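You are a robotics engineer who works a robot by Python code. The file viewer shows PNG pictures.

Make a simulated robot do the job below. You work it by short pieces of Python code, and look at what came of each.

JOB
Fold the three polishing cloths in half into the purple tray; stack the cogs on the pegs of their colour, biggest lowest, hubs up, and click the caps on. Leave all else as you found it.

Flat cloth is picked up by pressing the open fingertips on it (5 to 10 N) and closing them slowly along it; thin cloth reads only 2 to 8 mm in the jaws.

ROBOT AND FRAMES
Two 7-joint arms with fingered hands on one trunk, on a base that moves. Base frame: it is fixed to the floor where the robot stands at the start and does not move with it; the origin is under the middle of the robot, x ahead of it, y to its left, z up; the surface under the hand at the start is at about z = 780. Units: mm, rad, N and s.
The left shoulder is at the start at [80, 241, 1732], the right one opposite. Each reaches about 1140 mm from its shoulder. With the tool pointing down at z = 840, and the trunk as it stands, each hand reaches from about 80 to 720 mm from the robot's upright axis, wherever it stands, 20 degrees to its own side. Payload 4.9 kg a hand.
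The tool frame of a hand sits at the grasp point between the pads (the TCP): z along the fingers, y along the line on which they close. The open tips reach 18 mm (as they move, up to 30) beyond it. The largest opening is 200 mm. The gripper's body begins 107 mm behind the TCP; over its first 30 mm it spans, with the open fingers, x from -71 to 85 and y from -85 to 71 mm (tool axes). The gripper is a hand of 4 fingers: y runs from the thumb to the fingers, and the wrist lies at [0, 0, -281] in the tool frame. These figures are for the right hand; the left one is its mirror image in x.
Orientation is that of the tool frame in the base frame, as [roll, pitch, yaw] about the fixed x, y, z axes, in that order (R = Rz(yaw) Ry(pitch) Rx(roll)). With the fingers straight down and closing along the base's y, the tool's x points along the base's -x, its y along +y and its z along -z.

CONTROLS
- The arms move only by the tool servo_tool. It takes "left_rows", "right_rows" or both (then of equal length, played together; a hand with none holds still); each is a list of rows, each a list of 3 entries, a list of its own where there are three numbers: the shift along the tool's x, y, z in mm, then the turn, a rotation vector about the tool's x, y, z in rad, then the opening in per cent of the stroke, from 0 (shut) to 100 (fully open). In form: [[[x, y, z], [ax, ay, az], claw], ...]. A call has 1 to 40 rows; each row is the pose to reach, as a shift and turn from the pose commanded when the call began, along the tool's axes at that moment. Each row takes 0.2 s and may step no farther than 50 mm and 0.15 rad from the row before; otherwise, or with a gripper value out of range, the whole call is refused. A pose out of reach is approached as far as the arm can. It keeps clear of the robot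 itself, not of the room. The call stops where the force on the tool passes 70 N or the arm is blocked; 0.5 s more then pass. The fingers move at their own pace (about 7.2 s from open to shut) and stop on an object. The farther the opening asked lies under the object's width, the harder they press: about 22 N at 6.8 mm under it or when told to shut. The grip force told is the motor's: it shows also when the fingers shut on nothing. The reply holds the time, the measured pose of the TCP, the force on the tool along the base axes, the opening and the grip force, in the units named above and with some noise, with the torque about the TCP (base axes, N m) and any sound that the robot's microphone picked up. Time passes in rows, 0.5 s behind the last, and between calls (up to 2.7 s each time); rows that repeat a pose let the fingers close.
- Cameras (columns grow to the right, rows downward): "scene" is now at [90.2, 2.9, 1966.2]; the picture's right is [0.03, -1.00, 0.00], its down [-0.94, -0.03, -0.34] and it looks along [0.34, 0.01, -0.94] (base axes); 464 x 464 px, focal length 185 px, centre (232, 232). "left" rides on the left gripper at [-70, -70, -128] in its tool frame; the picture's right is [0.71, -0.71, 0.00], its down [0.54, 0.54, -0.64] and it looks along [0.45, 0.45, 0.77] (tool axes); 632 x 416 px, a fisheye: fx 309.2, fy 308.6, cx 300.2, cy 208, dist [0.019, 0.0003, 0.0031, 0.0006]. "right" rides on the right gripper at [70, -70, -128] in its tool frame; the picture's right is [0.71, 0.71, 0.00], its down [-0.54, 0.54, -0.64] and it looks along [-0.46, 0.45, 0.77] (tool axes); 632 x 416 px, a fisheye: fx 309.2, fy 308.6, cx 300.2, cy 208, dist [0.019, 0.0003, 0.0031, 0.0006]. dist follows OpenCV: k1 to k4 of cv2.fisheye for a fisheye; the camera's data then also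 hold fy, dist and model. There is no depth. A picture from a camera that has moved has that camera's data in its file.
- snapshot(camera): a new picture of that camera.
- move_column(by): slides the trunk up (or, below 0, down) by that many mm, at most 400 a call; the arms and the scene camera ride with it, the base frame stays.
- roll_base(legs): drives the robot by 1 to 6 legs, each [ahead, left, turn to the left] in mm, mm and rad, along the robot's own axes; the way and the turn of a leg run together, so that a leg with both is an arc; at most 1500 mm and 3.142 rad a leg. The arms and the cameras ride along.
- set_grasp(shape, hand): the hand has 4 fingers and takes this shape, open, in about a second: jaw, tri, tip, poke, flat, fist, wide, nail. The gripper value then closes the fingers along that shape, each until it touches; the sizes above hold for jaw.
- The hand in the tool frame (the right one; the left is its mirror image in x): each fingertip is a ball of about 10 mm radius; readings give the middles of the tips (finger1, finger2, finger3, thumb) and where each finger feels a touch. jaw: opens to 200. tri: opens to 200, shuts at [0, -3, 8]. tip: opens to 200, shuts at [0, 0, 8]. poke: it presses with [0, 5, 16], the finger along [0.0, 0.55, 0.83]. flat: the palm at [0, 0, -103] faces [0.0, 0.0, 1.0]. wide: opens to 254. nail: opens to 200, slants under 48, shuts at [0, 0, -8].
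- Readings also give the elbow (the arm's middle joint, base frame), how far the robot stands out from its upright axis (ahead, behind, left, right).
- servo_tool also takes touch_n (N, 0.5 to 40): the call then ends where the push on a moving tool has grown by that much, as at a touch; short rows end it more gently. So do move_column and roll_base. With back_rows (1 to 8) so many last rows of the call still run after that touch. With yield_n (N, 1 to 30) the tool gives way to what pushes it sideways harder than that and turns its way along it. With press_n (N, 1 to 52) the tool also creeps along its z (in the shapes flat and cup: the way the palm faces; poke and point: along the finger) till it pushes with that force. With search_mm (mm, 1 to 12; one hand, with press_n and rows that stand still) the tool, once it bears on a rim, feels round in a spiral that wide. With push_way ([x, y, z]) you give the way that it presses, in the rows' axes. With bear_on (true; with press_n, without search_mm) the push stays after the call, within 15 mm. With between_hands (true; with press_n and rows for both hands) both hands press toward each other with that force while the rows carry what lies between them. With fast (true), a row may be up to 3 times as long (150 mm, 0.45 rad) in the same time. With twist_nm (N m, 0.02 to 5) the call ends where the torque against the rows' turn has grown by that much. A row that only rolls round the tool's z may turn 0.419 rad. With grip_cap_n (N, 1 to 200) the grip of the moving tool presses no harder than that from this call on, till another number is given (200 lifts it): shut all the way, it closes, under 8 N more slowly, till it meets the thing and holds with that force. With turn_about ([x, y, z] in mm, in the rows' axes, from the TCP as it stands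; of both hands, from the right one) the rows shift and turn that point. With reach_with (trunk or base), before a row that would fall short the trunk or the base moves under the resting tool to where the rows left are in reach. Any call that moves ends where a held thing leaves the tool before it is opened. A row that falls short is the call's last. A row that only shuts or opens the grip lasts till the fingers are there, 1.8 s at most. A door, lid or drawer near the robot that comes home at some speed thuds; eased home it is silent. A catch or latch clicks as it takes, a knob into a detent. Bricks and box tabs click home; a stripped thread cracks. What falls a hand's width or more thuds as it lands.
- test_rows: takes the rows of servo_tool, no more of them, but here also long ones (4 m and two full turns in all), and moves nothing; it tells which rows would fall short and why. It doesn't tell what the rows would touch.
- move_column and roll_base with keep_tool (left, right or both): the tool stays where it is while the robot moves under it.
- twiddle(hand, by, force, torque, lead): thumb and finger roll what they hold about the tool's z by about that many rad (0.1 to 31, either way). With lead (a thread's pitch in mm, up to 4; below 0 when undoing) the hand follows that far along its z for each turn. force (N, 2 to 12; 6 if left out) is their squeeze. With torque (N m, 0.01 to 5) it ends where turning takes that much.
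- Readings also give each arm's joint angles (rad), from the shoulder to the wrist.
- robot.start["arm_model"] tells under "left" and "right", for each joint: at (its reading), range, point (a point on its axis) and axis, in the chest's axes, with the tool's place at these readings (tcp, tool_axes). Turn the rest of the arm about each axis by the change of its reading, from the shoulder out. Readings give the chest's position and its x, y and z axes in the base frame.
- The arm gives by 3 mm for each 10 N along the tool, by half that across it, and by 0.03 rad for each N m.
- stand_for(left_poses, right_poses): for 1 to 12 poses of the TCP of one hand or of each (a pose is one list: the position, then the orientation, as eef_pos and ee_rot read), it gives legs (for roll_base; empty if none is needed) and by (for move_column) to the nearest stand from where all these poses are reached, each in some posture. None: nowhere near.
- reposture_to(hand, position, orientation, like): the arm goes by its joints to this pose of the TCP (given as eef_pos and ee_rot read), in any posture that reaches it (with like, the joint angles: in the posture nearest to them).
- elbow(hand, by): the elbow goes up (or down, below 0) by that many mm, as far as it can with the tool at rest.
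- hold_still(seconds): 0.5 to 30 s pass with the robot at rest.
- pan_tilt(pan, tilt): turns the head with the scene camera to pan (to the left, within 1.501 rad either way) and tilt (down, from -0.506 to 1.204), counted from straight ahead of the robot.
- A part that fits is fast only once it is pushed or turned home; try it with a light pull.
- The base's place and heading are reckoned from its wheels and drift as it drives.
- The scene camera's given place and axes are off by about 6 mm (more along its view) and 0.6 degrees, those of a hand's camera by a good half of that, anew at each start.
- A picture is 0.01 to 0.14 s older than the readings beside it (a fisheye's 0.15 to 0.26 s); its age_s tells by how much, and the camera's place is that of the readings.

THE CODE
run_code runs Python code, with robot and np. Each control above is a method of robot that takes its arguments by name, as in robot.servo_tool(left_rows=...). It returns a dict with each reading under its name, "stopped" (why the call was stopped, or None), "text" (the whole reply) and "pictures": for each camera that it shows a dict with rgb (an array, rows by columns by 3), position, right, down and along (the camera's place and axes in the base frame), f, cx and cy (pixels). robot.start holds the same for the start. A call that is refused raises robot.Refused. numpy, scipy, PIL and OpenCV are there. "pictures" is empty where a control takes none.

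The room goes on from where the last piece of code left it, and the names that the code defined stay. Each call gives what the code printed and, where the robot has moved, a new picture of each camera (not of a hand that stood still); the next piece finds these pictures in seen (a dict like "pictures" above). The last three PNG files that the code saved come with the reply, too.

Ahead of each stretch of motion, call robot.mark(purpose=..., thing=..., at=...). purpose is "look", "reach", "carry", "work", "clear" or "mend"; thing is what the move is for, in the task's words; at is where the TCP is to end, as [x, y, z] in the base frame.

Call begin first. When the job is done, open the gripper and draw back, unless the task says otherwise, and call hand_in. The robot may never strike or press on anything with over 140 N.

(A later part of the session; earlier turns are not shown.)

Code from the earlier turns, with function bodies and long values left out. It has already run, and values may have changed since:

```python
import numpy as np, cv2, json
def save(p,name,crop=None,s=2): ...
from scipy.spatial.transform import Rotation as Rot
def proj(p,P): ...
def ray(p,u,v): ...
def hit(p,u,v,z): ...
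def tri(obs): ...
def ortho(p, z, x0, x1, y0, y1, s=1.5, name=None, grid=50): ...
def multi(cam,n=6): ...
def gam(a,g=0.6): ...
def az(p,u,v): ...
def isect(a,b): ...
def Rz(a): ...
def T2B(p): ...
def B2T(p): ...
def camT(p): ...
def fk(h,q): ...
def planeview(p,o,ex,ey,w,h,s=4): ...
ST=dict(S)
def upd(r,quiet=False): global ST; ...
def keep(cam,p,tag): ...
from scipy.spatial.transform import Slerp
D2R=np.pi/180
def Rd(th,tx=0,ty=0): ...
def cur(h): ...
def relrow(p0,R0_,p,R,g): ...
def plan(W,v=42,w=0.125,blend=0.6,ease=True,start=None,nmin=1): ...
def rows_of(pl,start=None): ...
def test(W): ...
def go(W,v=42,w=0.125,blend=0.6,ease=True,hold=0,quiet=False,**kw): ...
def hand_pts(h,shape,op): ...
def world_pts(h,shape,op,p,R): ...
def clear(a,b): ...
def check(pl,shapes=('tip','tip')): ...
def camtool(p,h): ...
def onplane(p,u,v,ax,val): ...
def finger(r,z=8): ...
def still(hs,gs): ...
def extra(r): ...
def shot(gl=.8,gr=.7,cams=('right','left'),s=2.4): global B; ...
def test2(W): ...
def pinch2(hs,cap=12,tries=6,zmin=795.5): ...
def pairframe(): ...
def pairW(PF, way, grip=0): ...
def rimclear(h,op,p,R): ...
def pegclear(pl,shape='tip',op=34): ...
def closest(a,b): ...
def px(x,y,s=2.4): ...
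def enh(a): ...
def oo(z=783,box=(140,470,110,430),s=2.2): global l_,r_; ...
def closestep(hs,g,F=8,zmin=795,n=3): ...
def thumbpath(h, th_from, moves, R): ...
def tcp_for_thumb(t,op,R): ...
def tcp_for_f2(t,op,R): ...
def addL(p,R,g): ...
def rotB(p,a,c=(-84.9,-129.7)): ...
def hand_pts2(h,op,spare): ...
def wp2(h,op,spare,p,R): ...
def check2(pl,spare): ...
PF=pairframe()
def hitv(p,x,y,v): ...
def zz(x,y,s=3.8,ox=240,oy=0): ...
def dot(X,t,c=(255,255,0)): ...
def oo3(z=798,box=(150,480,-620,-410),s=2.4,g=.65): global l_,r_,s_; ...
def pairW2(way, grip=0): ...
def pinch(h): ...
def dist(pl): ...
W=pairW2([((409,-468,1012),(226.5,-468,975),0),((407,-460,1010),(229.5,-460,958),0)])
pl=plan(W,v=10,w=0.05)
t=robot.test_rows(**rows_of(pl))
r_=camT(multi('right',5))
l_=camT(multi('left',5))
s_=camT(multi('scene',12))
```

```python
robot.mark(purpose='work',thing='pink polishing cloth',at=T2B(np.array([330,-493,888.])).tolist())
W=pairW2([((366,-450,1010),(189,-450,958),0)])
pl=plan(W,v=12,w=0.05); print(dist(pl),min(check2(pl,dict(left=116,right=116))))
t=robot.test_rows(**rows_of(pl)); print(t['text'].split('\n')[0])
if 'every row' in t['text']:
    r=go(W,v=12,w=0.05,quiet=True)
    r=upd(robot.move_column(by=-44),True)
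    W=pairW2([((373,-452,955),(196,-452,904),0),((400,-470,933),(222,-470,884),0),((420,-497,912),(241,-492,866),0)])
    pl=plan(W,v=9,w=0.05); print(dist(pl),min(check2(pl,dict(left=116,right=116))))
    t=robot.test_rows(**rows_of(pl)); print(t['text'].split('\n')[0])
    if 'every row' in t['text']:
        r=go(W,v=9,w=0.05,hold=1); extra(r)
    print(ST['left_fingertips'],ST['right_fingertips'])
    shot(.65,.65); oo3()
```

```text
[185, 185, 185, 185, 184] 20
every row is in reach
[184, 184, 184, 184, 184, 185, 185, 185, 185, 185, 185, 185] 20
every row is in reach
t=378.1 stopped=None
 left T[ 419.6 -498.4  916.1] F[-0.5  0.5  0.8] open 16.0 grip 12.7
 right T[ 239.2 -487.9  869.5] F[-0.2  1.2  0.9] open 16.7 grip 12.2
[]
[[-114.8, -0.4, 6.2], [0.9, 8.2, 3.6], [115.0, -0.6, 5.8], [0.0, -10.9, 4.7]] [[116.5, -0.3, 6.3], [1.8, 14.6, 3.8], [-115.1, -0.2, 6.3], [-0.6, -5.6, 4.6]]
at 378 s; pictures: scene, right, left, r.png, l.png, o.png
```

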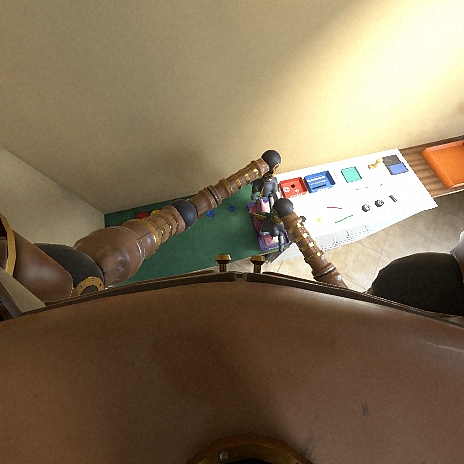

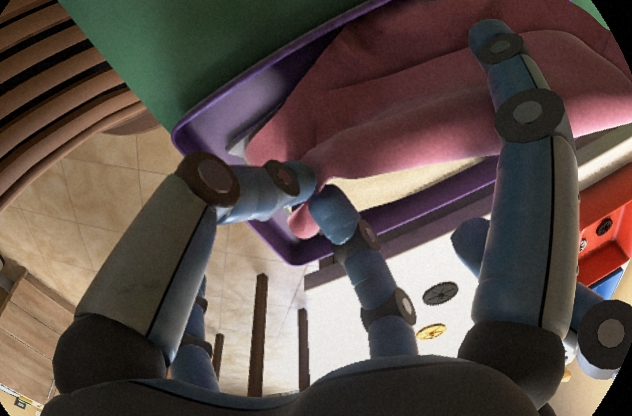

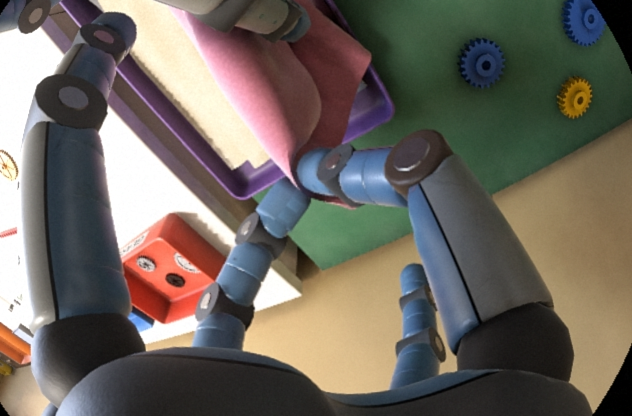

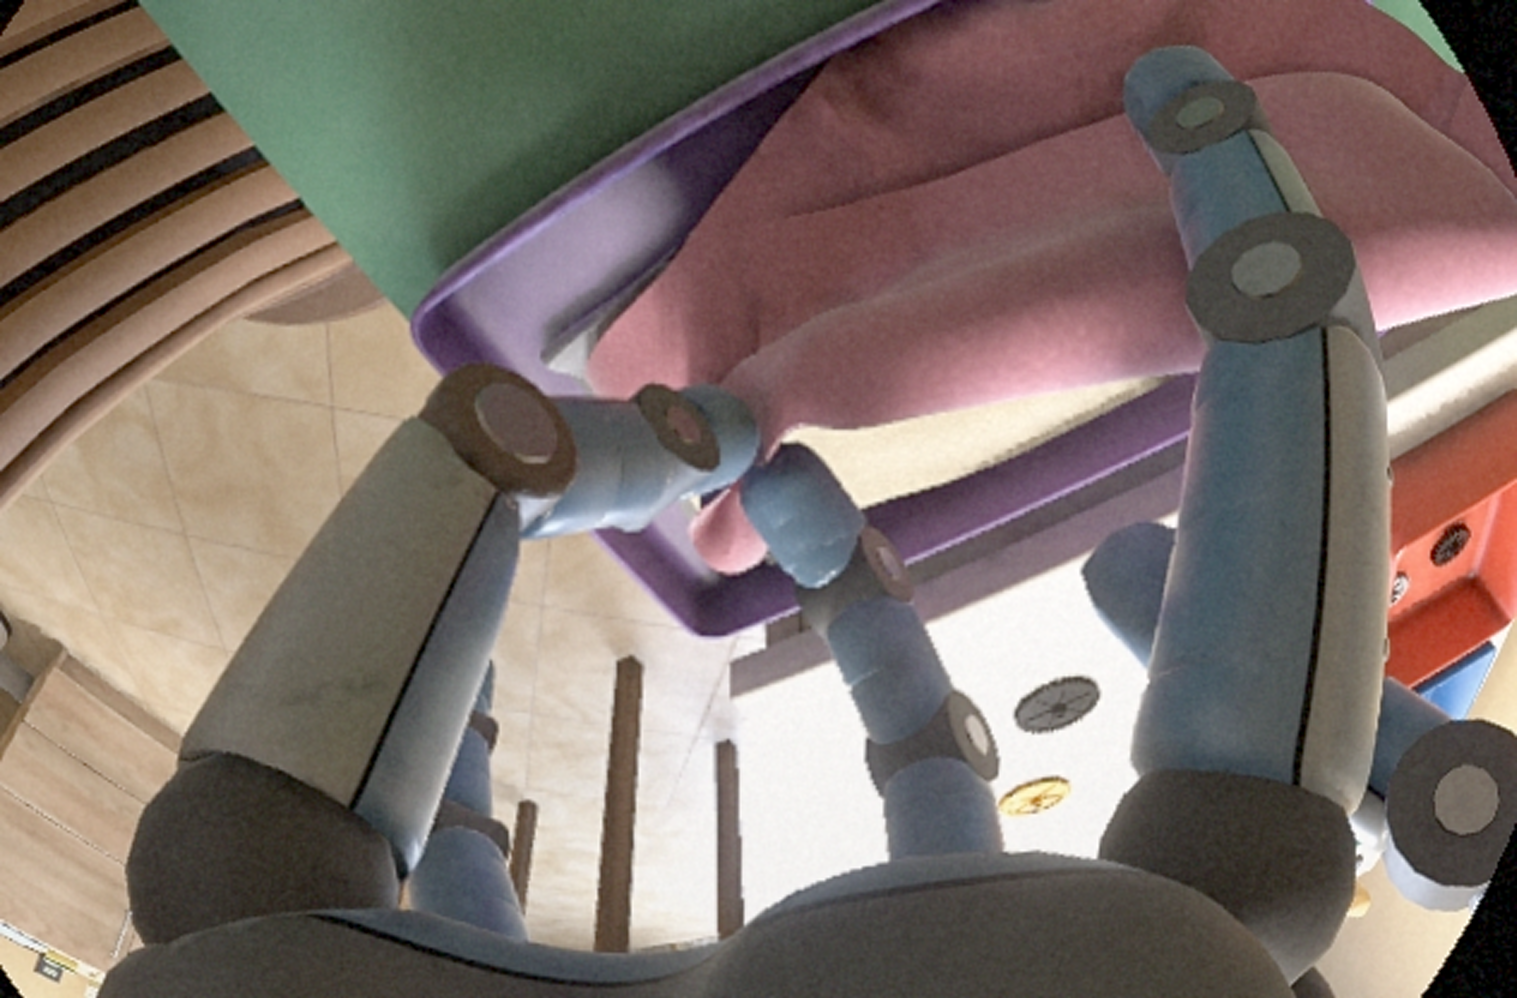

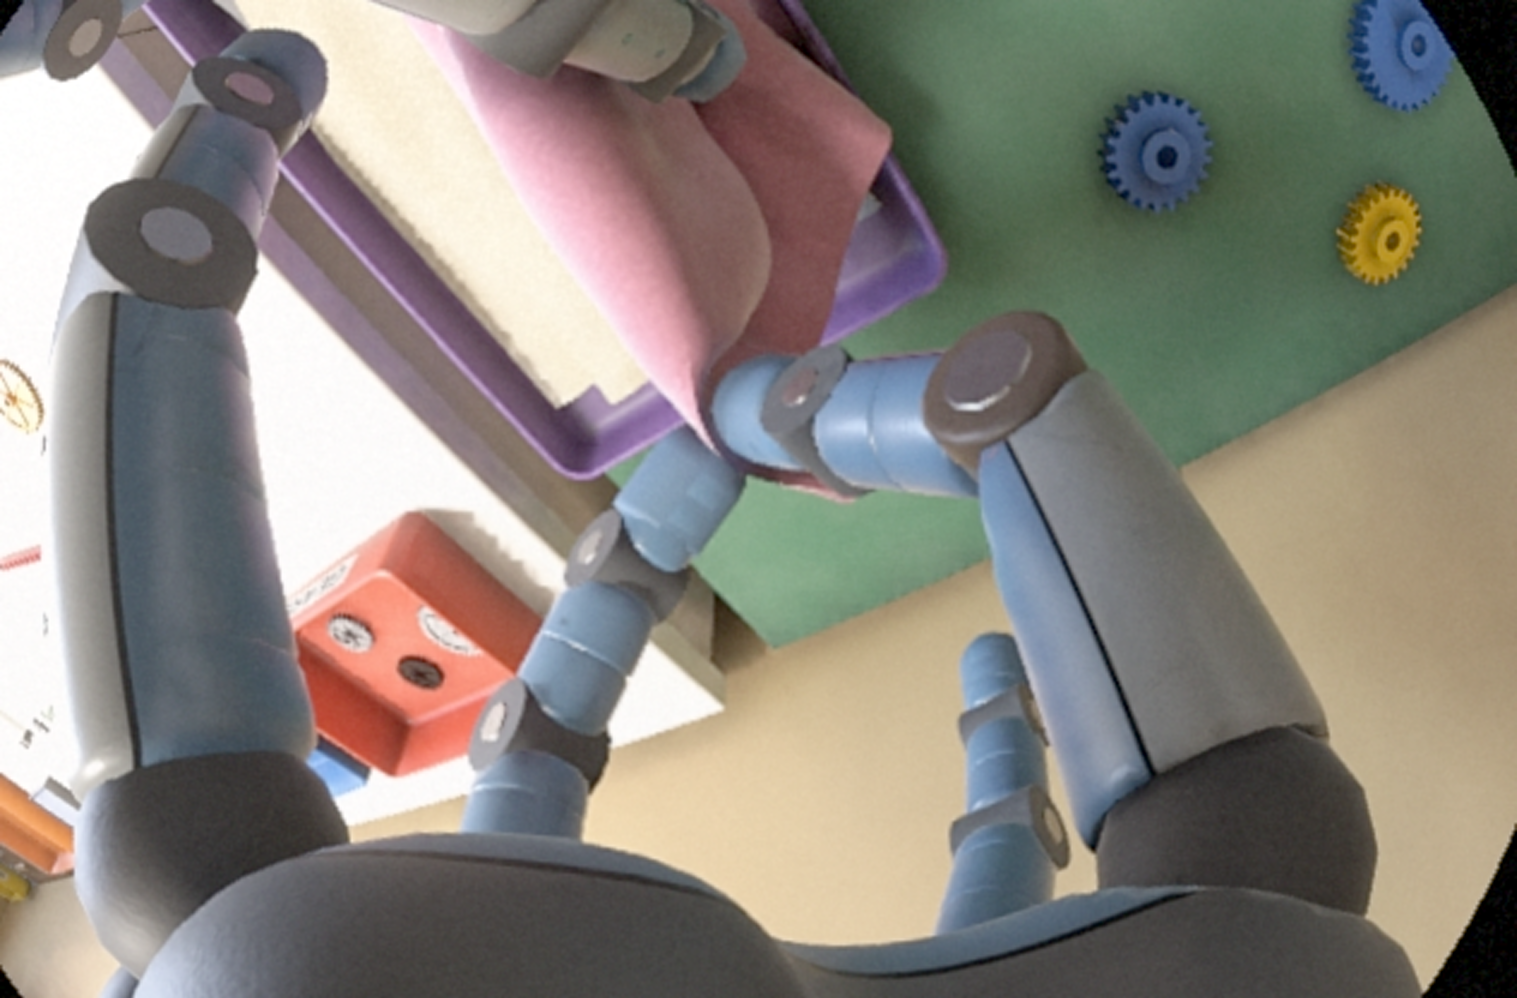

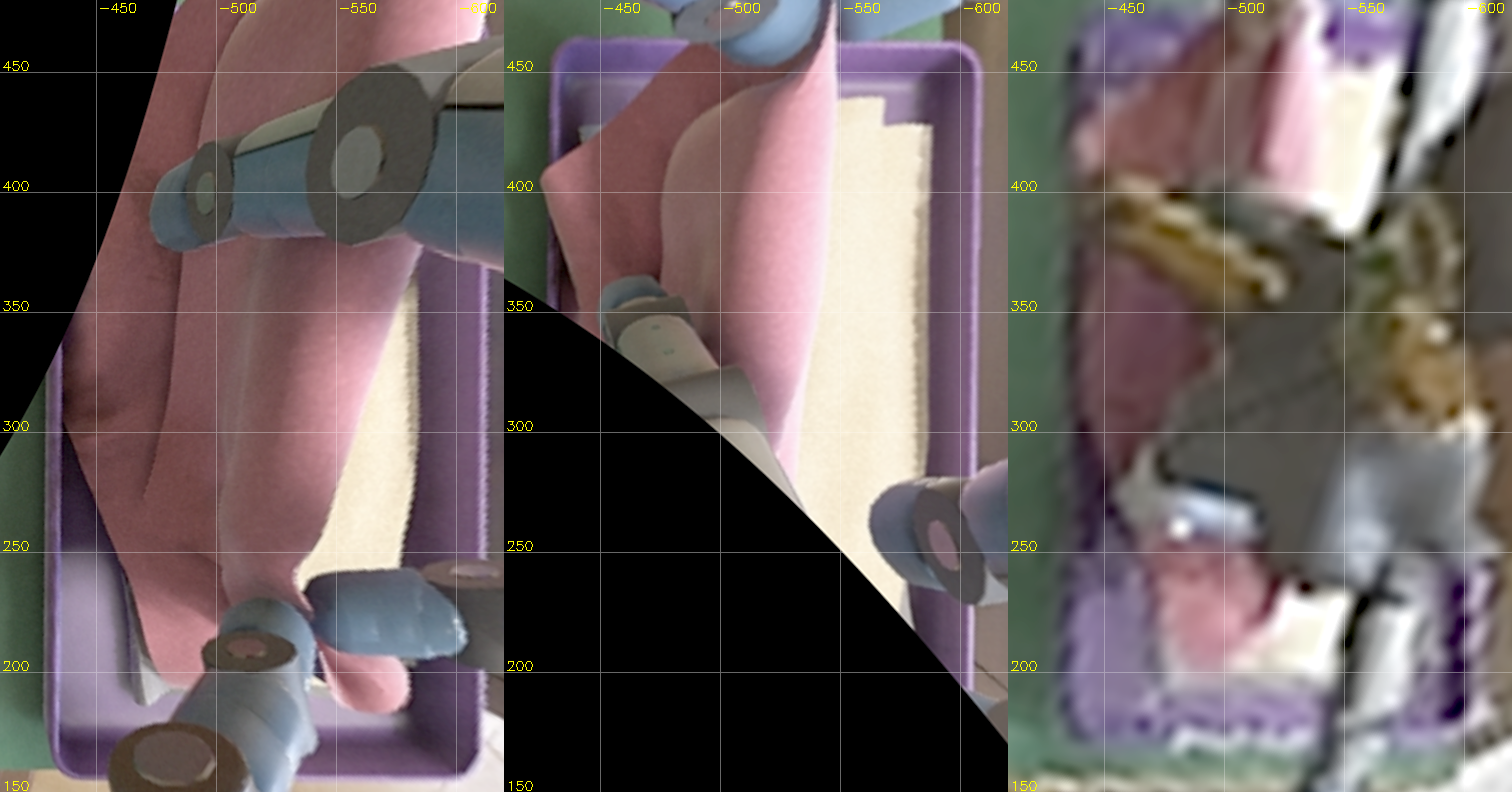

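```python
way=[((408,-480,955),(229,-478,905),0),((395,-455,1000),(217,-455,950),0),((385,-395,1000),(207,-395,950),0),((385,-385,945),(207,-385,895),0),
     ((398,-352,903),(218,-352,868),0),((403,-295,874),(220,-295,862),0),((403,-255,870),(220,-255,863),0)]
W=pairW2(way)
pl=plan(W,v=17,w=0.05); print(len(pl['left']),dist(pl),min(check2(pl,dict(left=116,right=116))))
t=robot.test_rows(**rows_of(pl)); print(t['text'])
```

```text
24 [185, 185, 186, 186, 185, 185, 185, 185, 185, 185, 185, 185, 185, 185, 184, 184, 183, 183, 183, 183, 183, 183, 183, 183] 20
every row is in reach
left fingertips at the last pose, as now bent (base frame): [[359.0, -187.0, 871.0], [465.0, -139.0, 870.0], [562.0, -79.0, 863.0], [455.0, -123.0, 869.0]]
right fingertips at the last pose, as now bent (base frame): [[380.0, -119.0, 863.0], [291.0, -191.0, 863.0], [183.0, -239.0, 859.0], [278.0, -174.0, 863.0]]
at 378 s; pictures: scene
```

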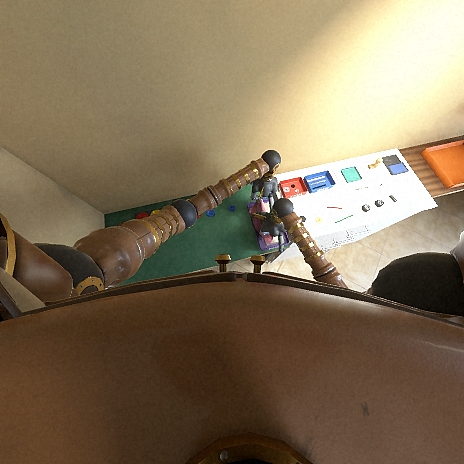

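```python
robot.mark(purpose='mend',thing='pink polishing cloth',at=T2B(np.array([312,-255,870.])).tolist())
r=go(W,v=17,w=0.05,hold=1); extra(r)
print(ST['left_fingertips'],ST['right_fingertips'])
shot(.65,.65); oo3(785,(150,480,-440,-200),2.1)
```

```text
t=384.2 stopped=None
 left T[ 404.6 -256.9  873.3] F[-0.4 -0.5  1.2] open 16.0 grip 12.0
 right T[ 218.9 -250.1  866. ] F[ 0.6 -0.6 -0.4] open 16.7 grip 11.7
[]
[[-114.8, -0.4, 6.2], [0.9, 8.2, 3.6], [115.0, -0.6, 5.8], [0.0, -10.9, 4.7]] [[116.5, -0.3, 6.3], [1.8, 14.6, 3.8], [-115.1, -0.2, 6.3], [-0.6, -5.6, 4.6]]
at 384 s; pictures: scene, right, left, r.png, l.png, o.png
```

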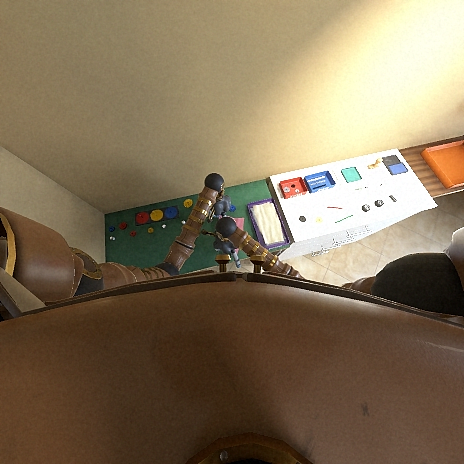

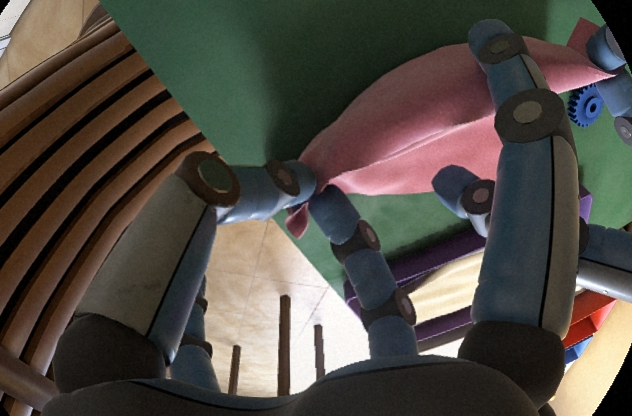

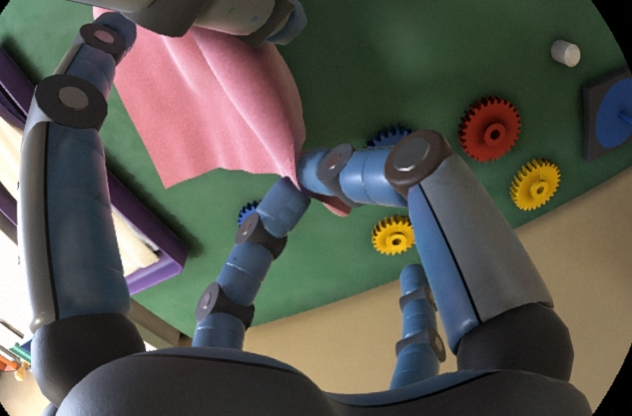

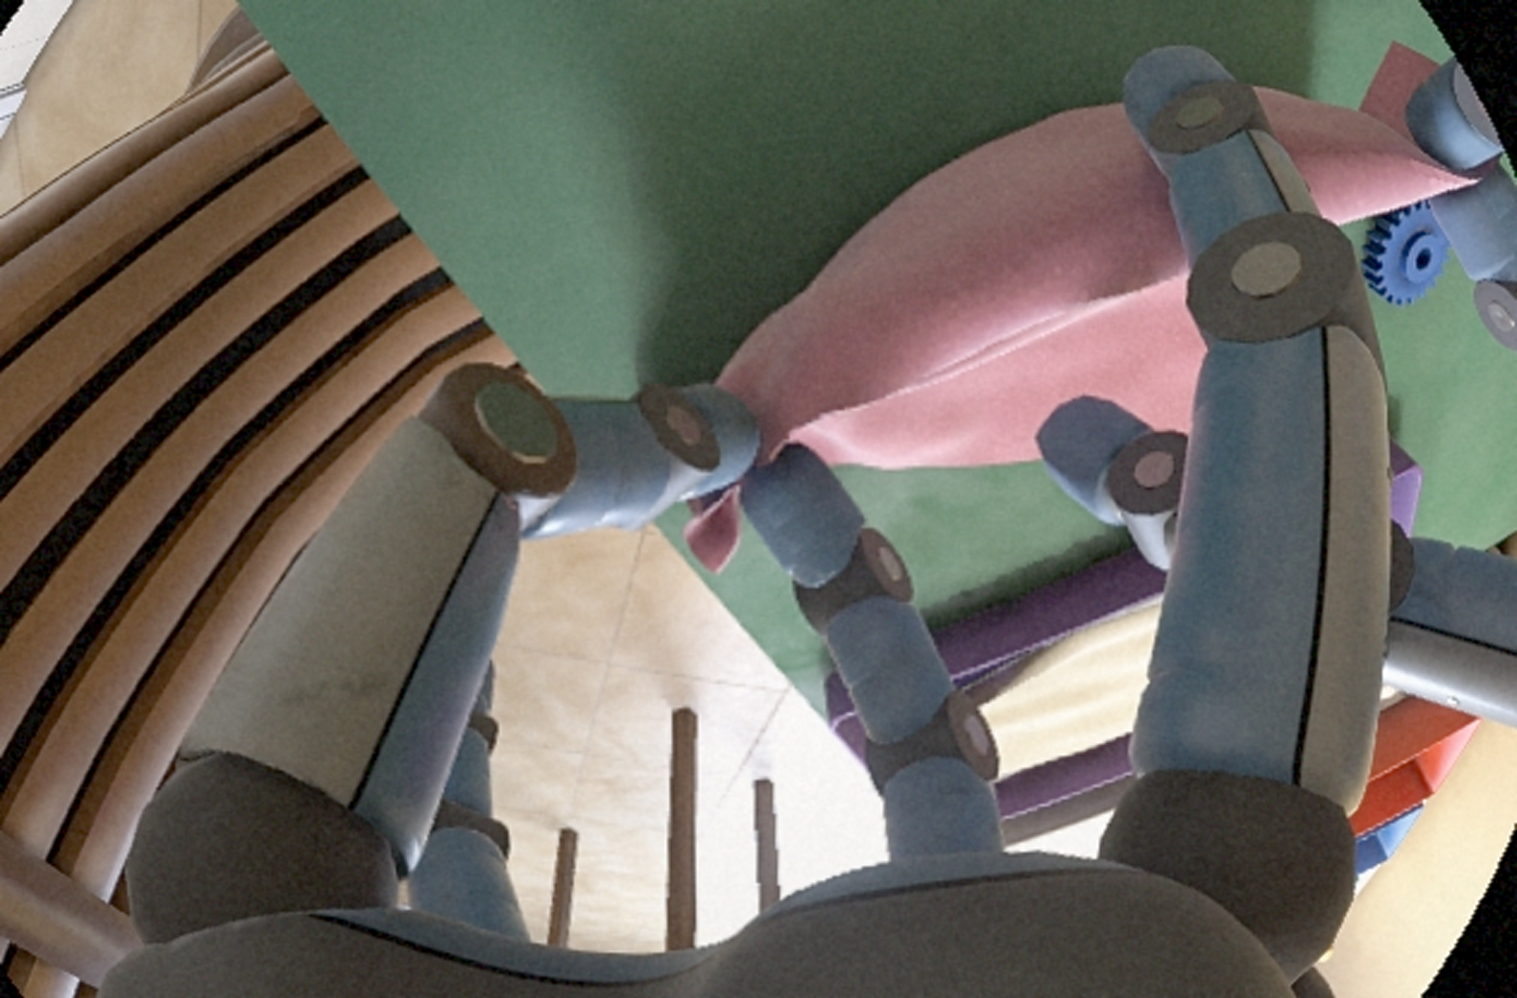

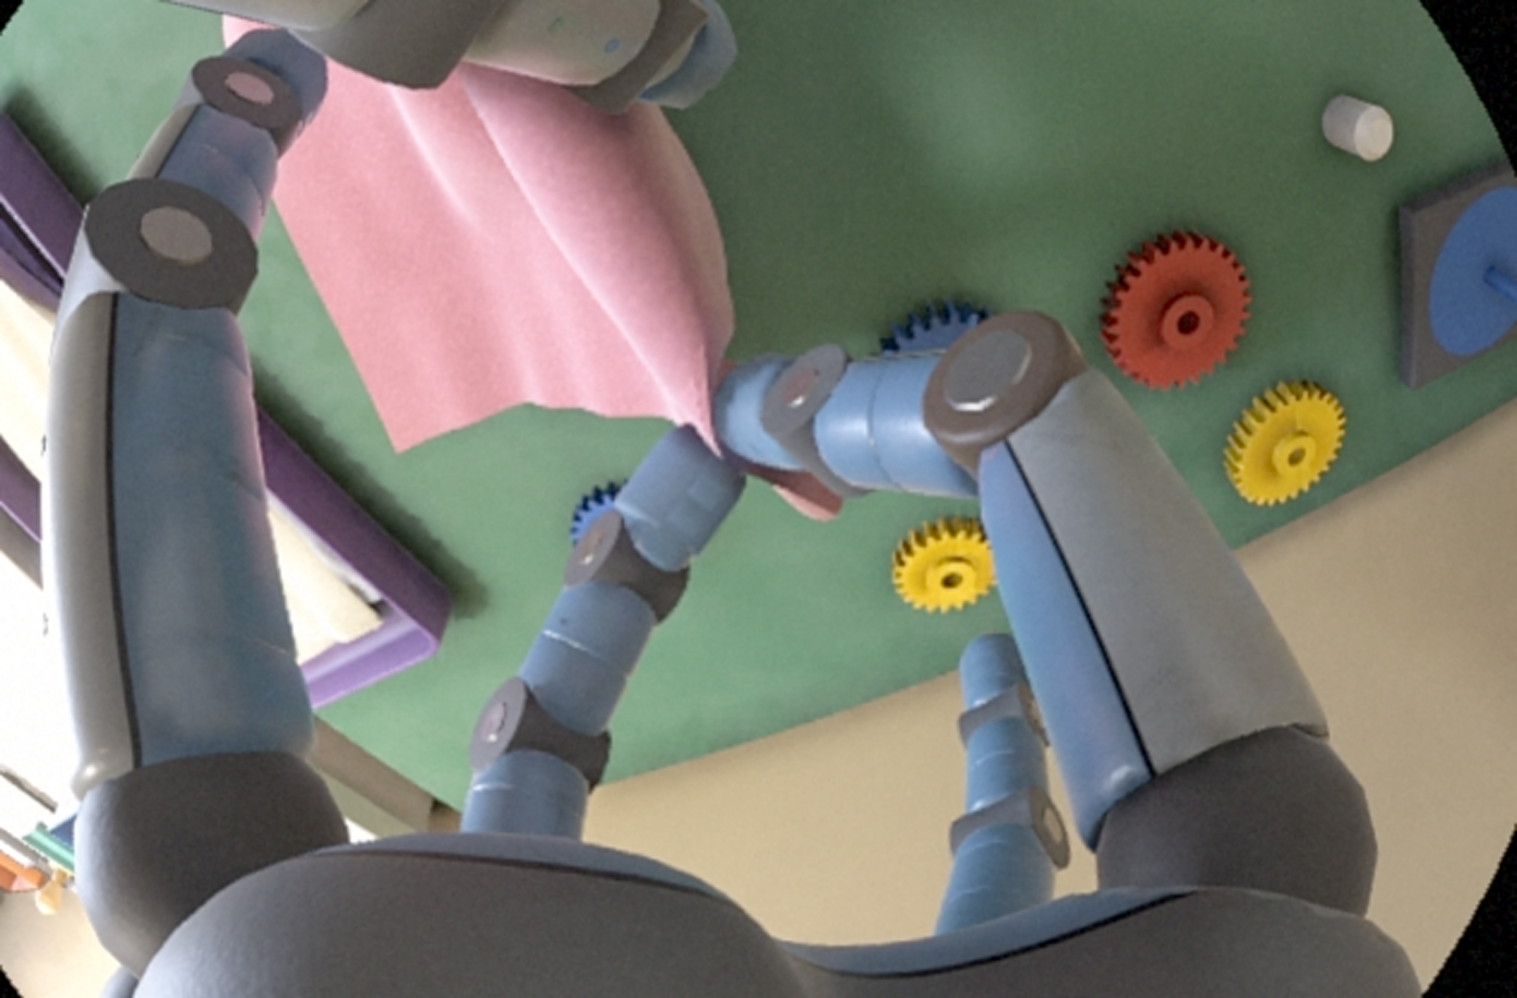

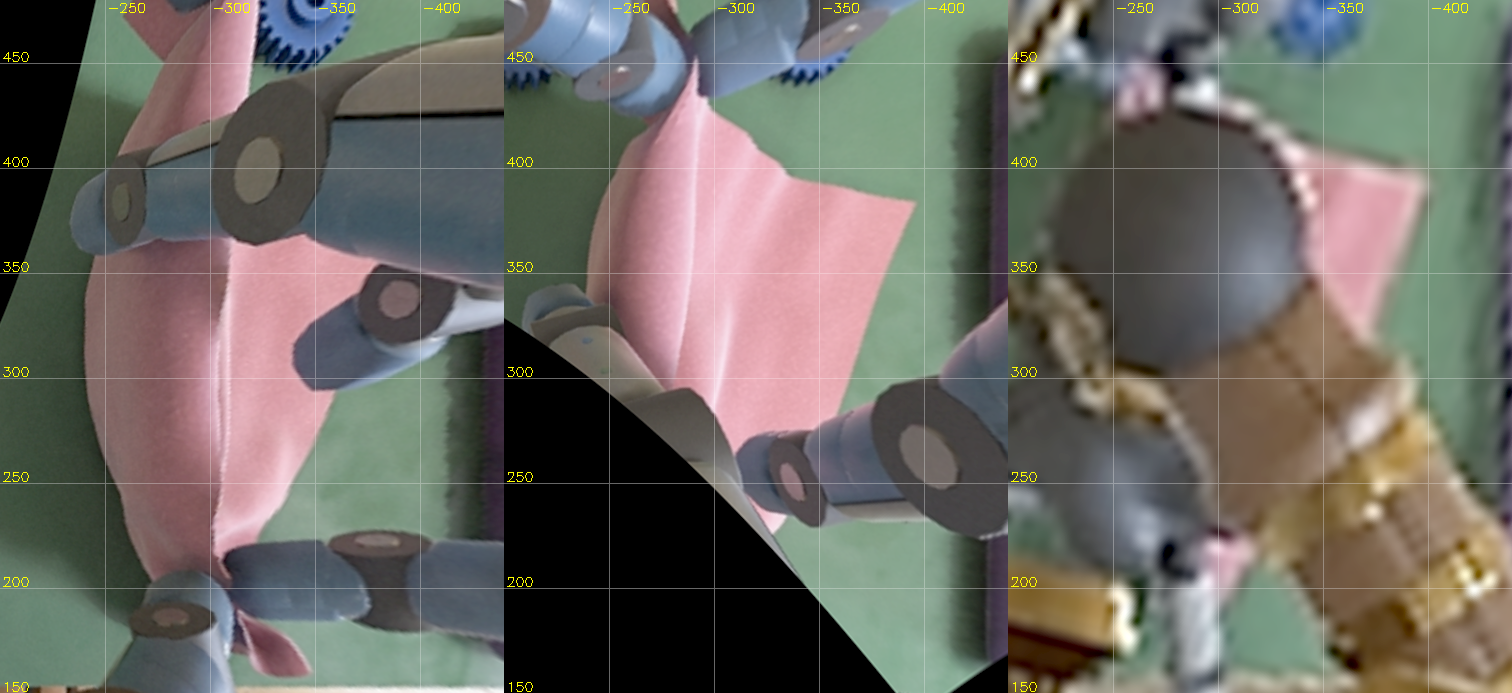

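```python
way=[((403,-257,876),(220,-260,868),0),((404,-274,850),(221,-288,845),0),((405,-295,826),(224,-320,822),0),((405,-303,814),(226,-335,812),0)]
W=pairW2(way)
pl=plan(W,v=11,w=0.05); print(len(pl['left']),dist(pl),min(check2(pl,dict(left=116,right=116))))
t=robot.test_rows(**rows_of(pl)); print(t['text'].split('\n')[0])
if 'every row' in t['text']:
    r=go(W,v=11,w=0.05); extra(r)
    print(ST['left_fingertips'],ST['right_fingertips'])
    shot(.65,.65); oo3(785,(150,480,-440,-200),2.1)
```

```text
11 [184, 183, 183, 183, 183, 183, 183, 183, 182, 182, 182] 23
every row is in reach
t=387.0 stopped=None
 left T[ 405.6 -304.9  818.3] F[-0.3  1.3  1.6] open 16.0 grip 12.5
 right T[ 225.1 -332.5  816.4] F[-0.   2.   0.2] open 16.7 grip 12.0
[]
[[-114.8, -0.4, 6.2], [0.9, 8.2, 3.6], [115.0, -0.6, 5.8], [0.0, -10.9, 4.7]] [[116.5, -0.3, 6.3], [1.8, 14.6, 3.8], [-115.1, -0.2, 6.3], [-0.6, -5.6, 4.6]]
at 387 s; pictures: scene, right, left, r.png, l.png, o.png
```

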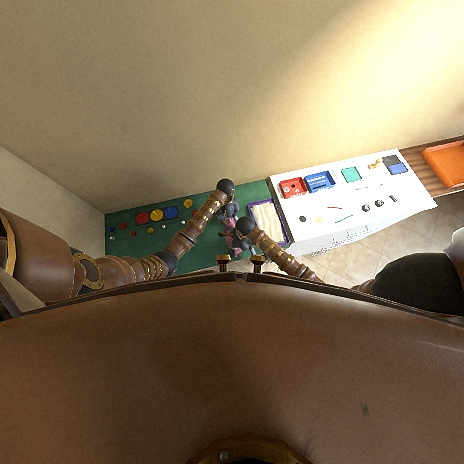

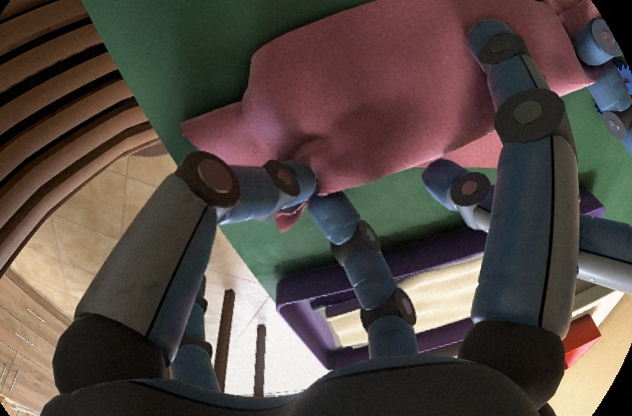

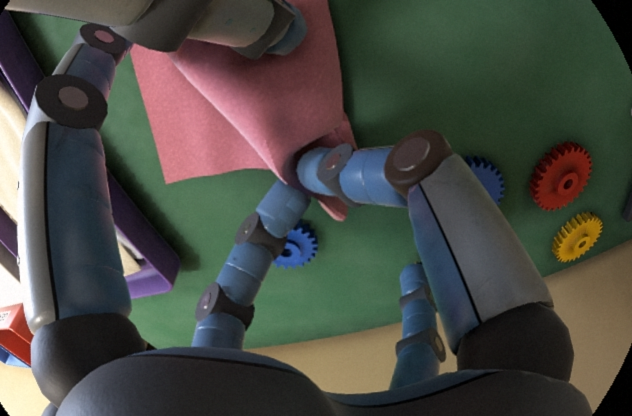

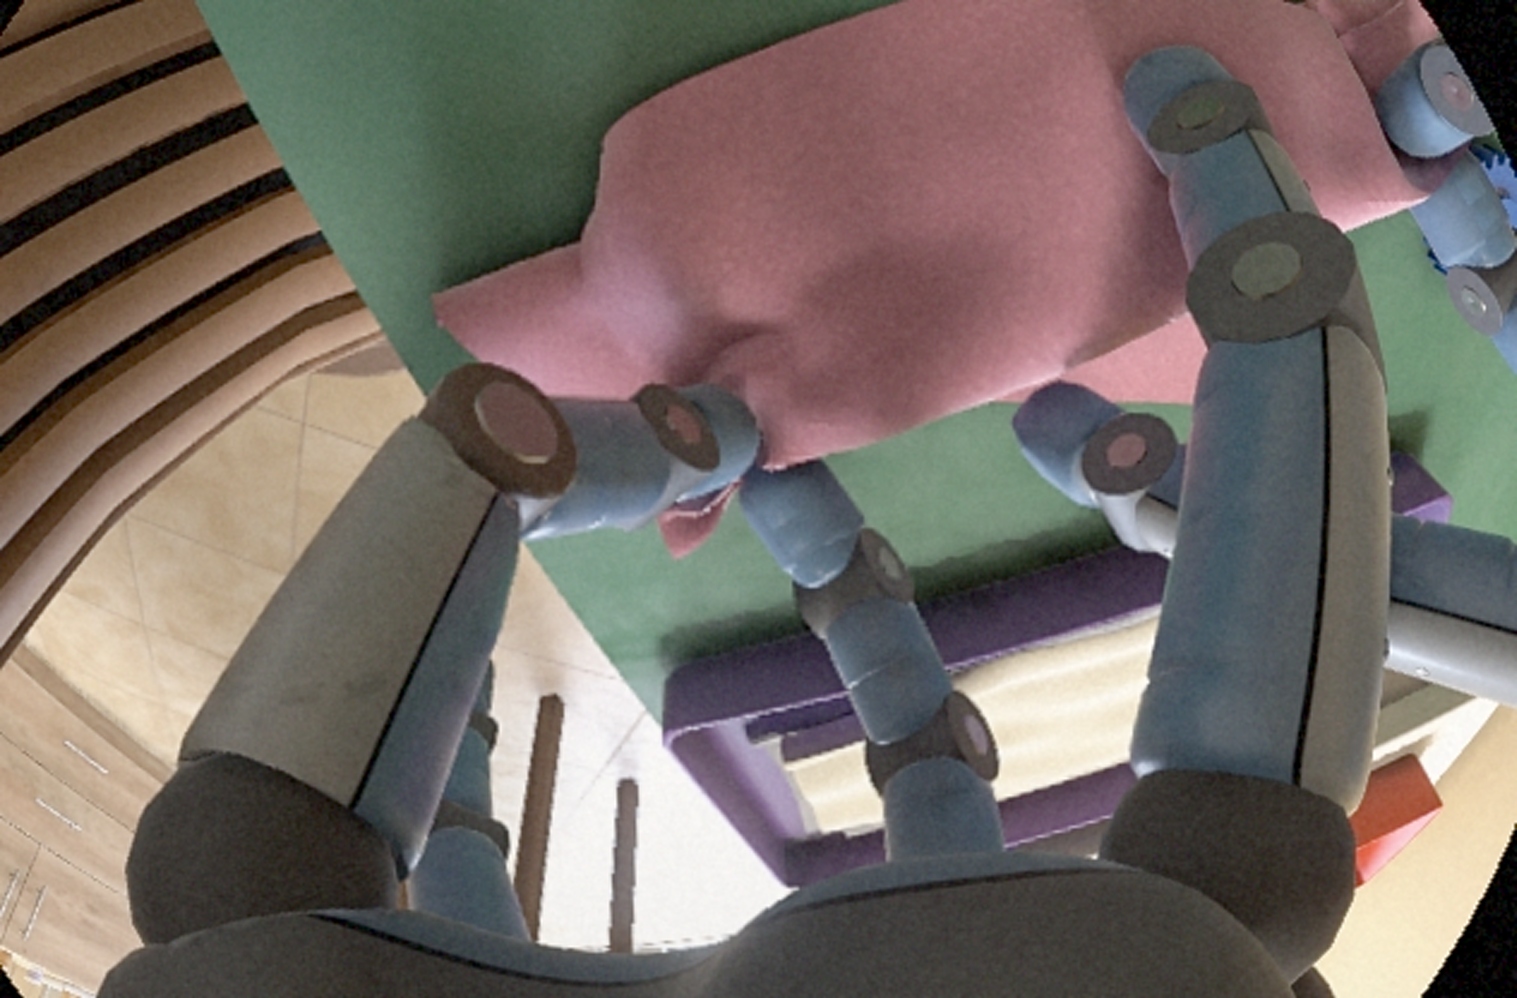

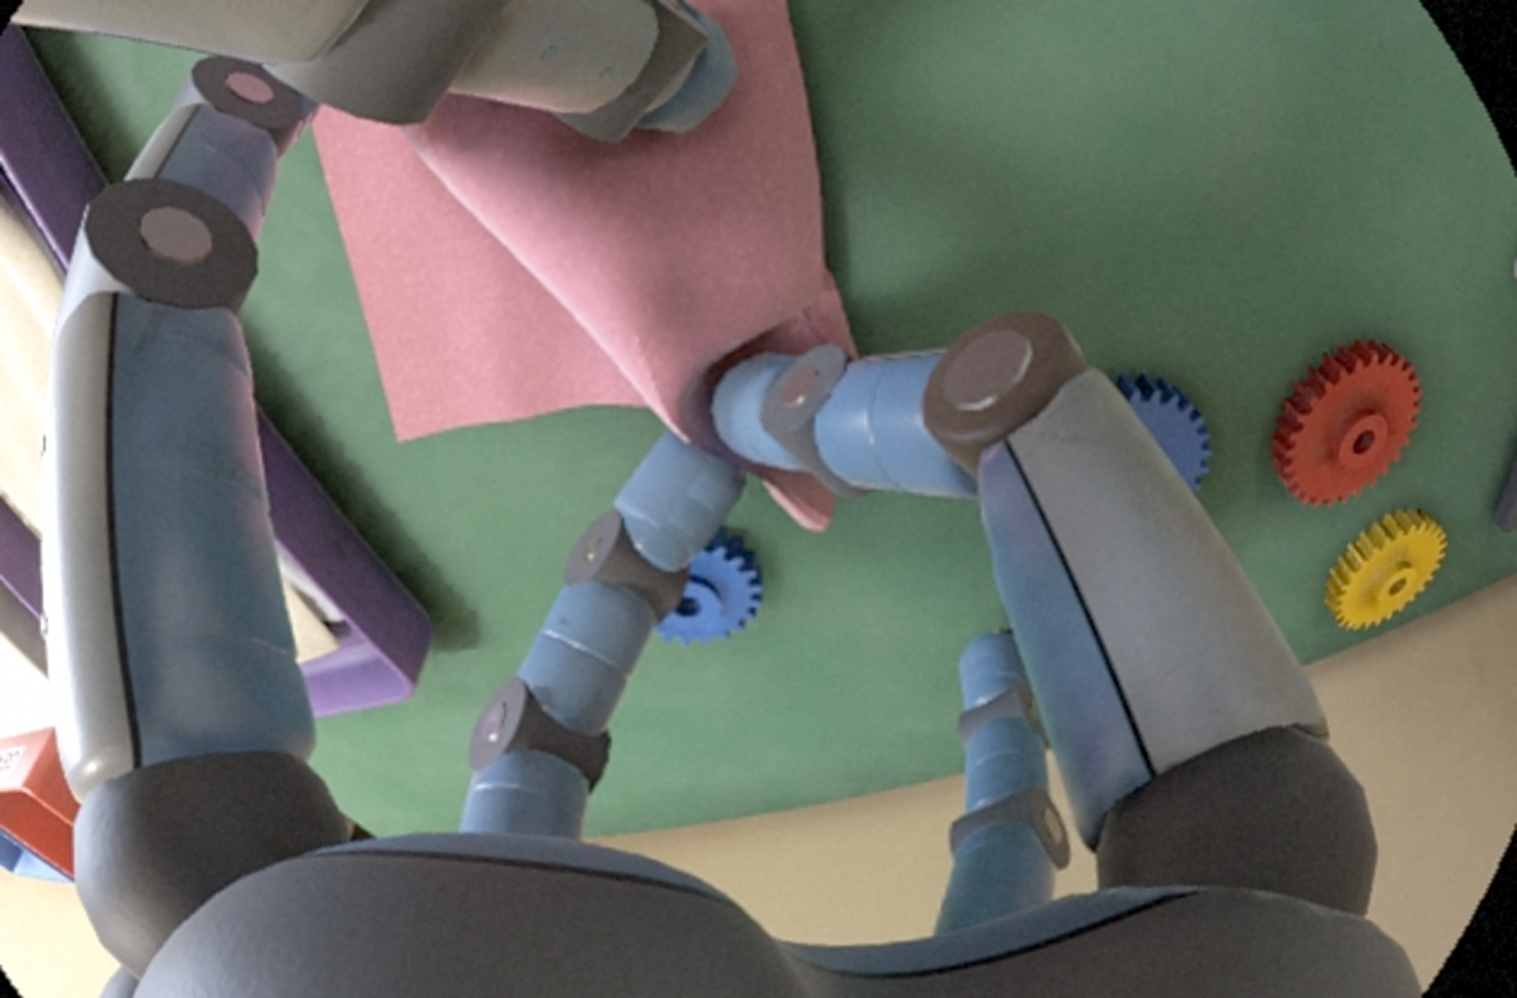

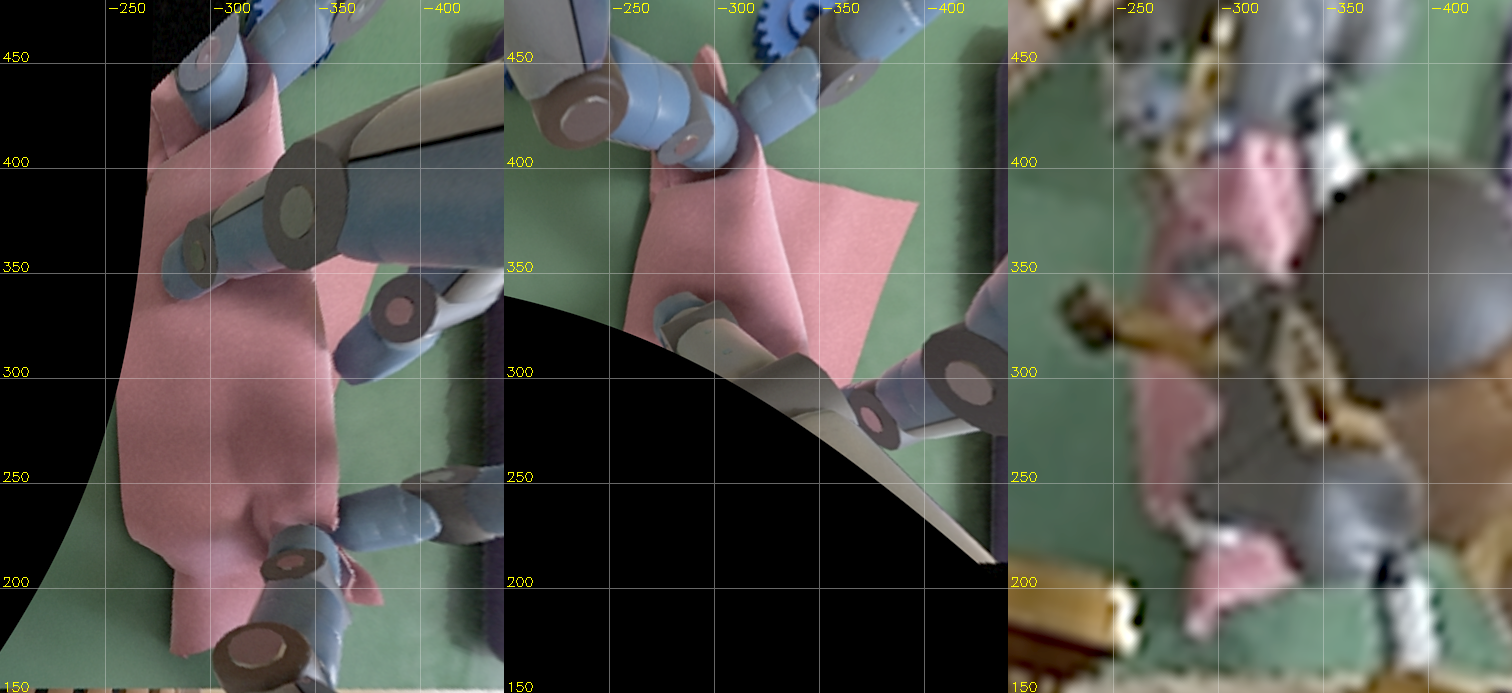

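```python
robot.mark(purpose='clear',thing='pink polishing cloth',at=T2B(np.array([315,-305,885.])).tolist())
pL,RL=cur('left'); pR,RR=cur('right')
rows={}
ups=[0,1,3,7,13,22,34,48,60,68,72]; f=[0,0,0,.02,.06,.15,.35,.6,.8,.95,1]
for h,p,R,dp,R1 in(('left',pL,RL,np.array([5,5,0.]),Rd(-168,0,0)),('right',pR,RR,np.array([-20,25,0.]),Rd(-160,0,0))):
    sl=Slerp([0,1],Rot.from_matrix([R,R1]))
    rows[h]=[(p+dp*k+[0,0,z],sl(k).as_matrix(),22) for z,k in zip(ups,f)]
print(check2(rows,dict(left=144,right=144)))
t=robot.test_rows(**rows_of(rows)); print(t['text'].split('\n')[0])
r=upd(robot.servo_tool(**rows_of(rows))); extra(r)
print(ST['left_fingertips'],ST['right_fingertips'])
shot(.65,.65); oo3(785,(140,480,-430,-190),2.1)
```

```text
[10, 10, 10, 11, 11, 13, 17, 22, 24, 25, 25]
every row is in reach
t=390.4 stopped=None
 left T[ 409.9 -299.6  890.1] F[-1.3  1.   0.9] open 43.9 grip 0.0
 right T[ 205.2 -307.   888.6] F[ 0.4 -0.2 -2.1] open 42.2 grip 0.1
[]
[[-145.6, -0.3, -13.2], [0.4, 31.4, 7.9], [146.6, 0.9, -12.7], [-0.3, -32.0, 7.9]] [[146.2, 0.1, -13.0], [0.5, 31.5, 7.6], [-146.3, -0.4, -13.0], [-0.7, -32.4, 9.6]]
at 390 s; pictures: scene, right, left, r.png, l.png, o.png
```

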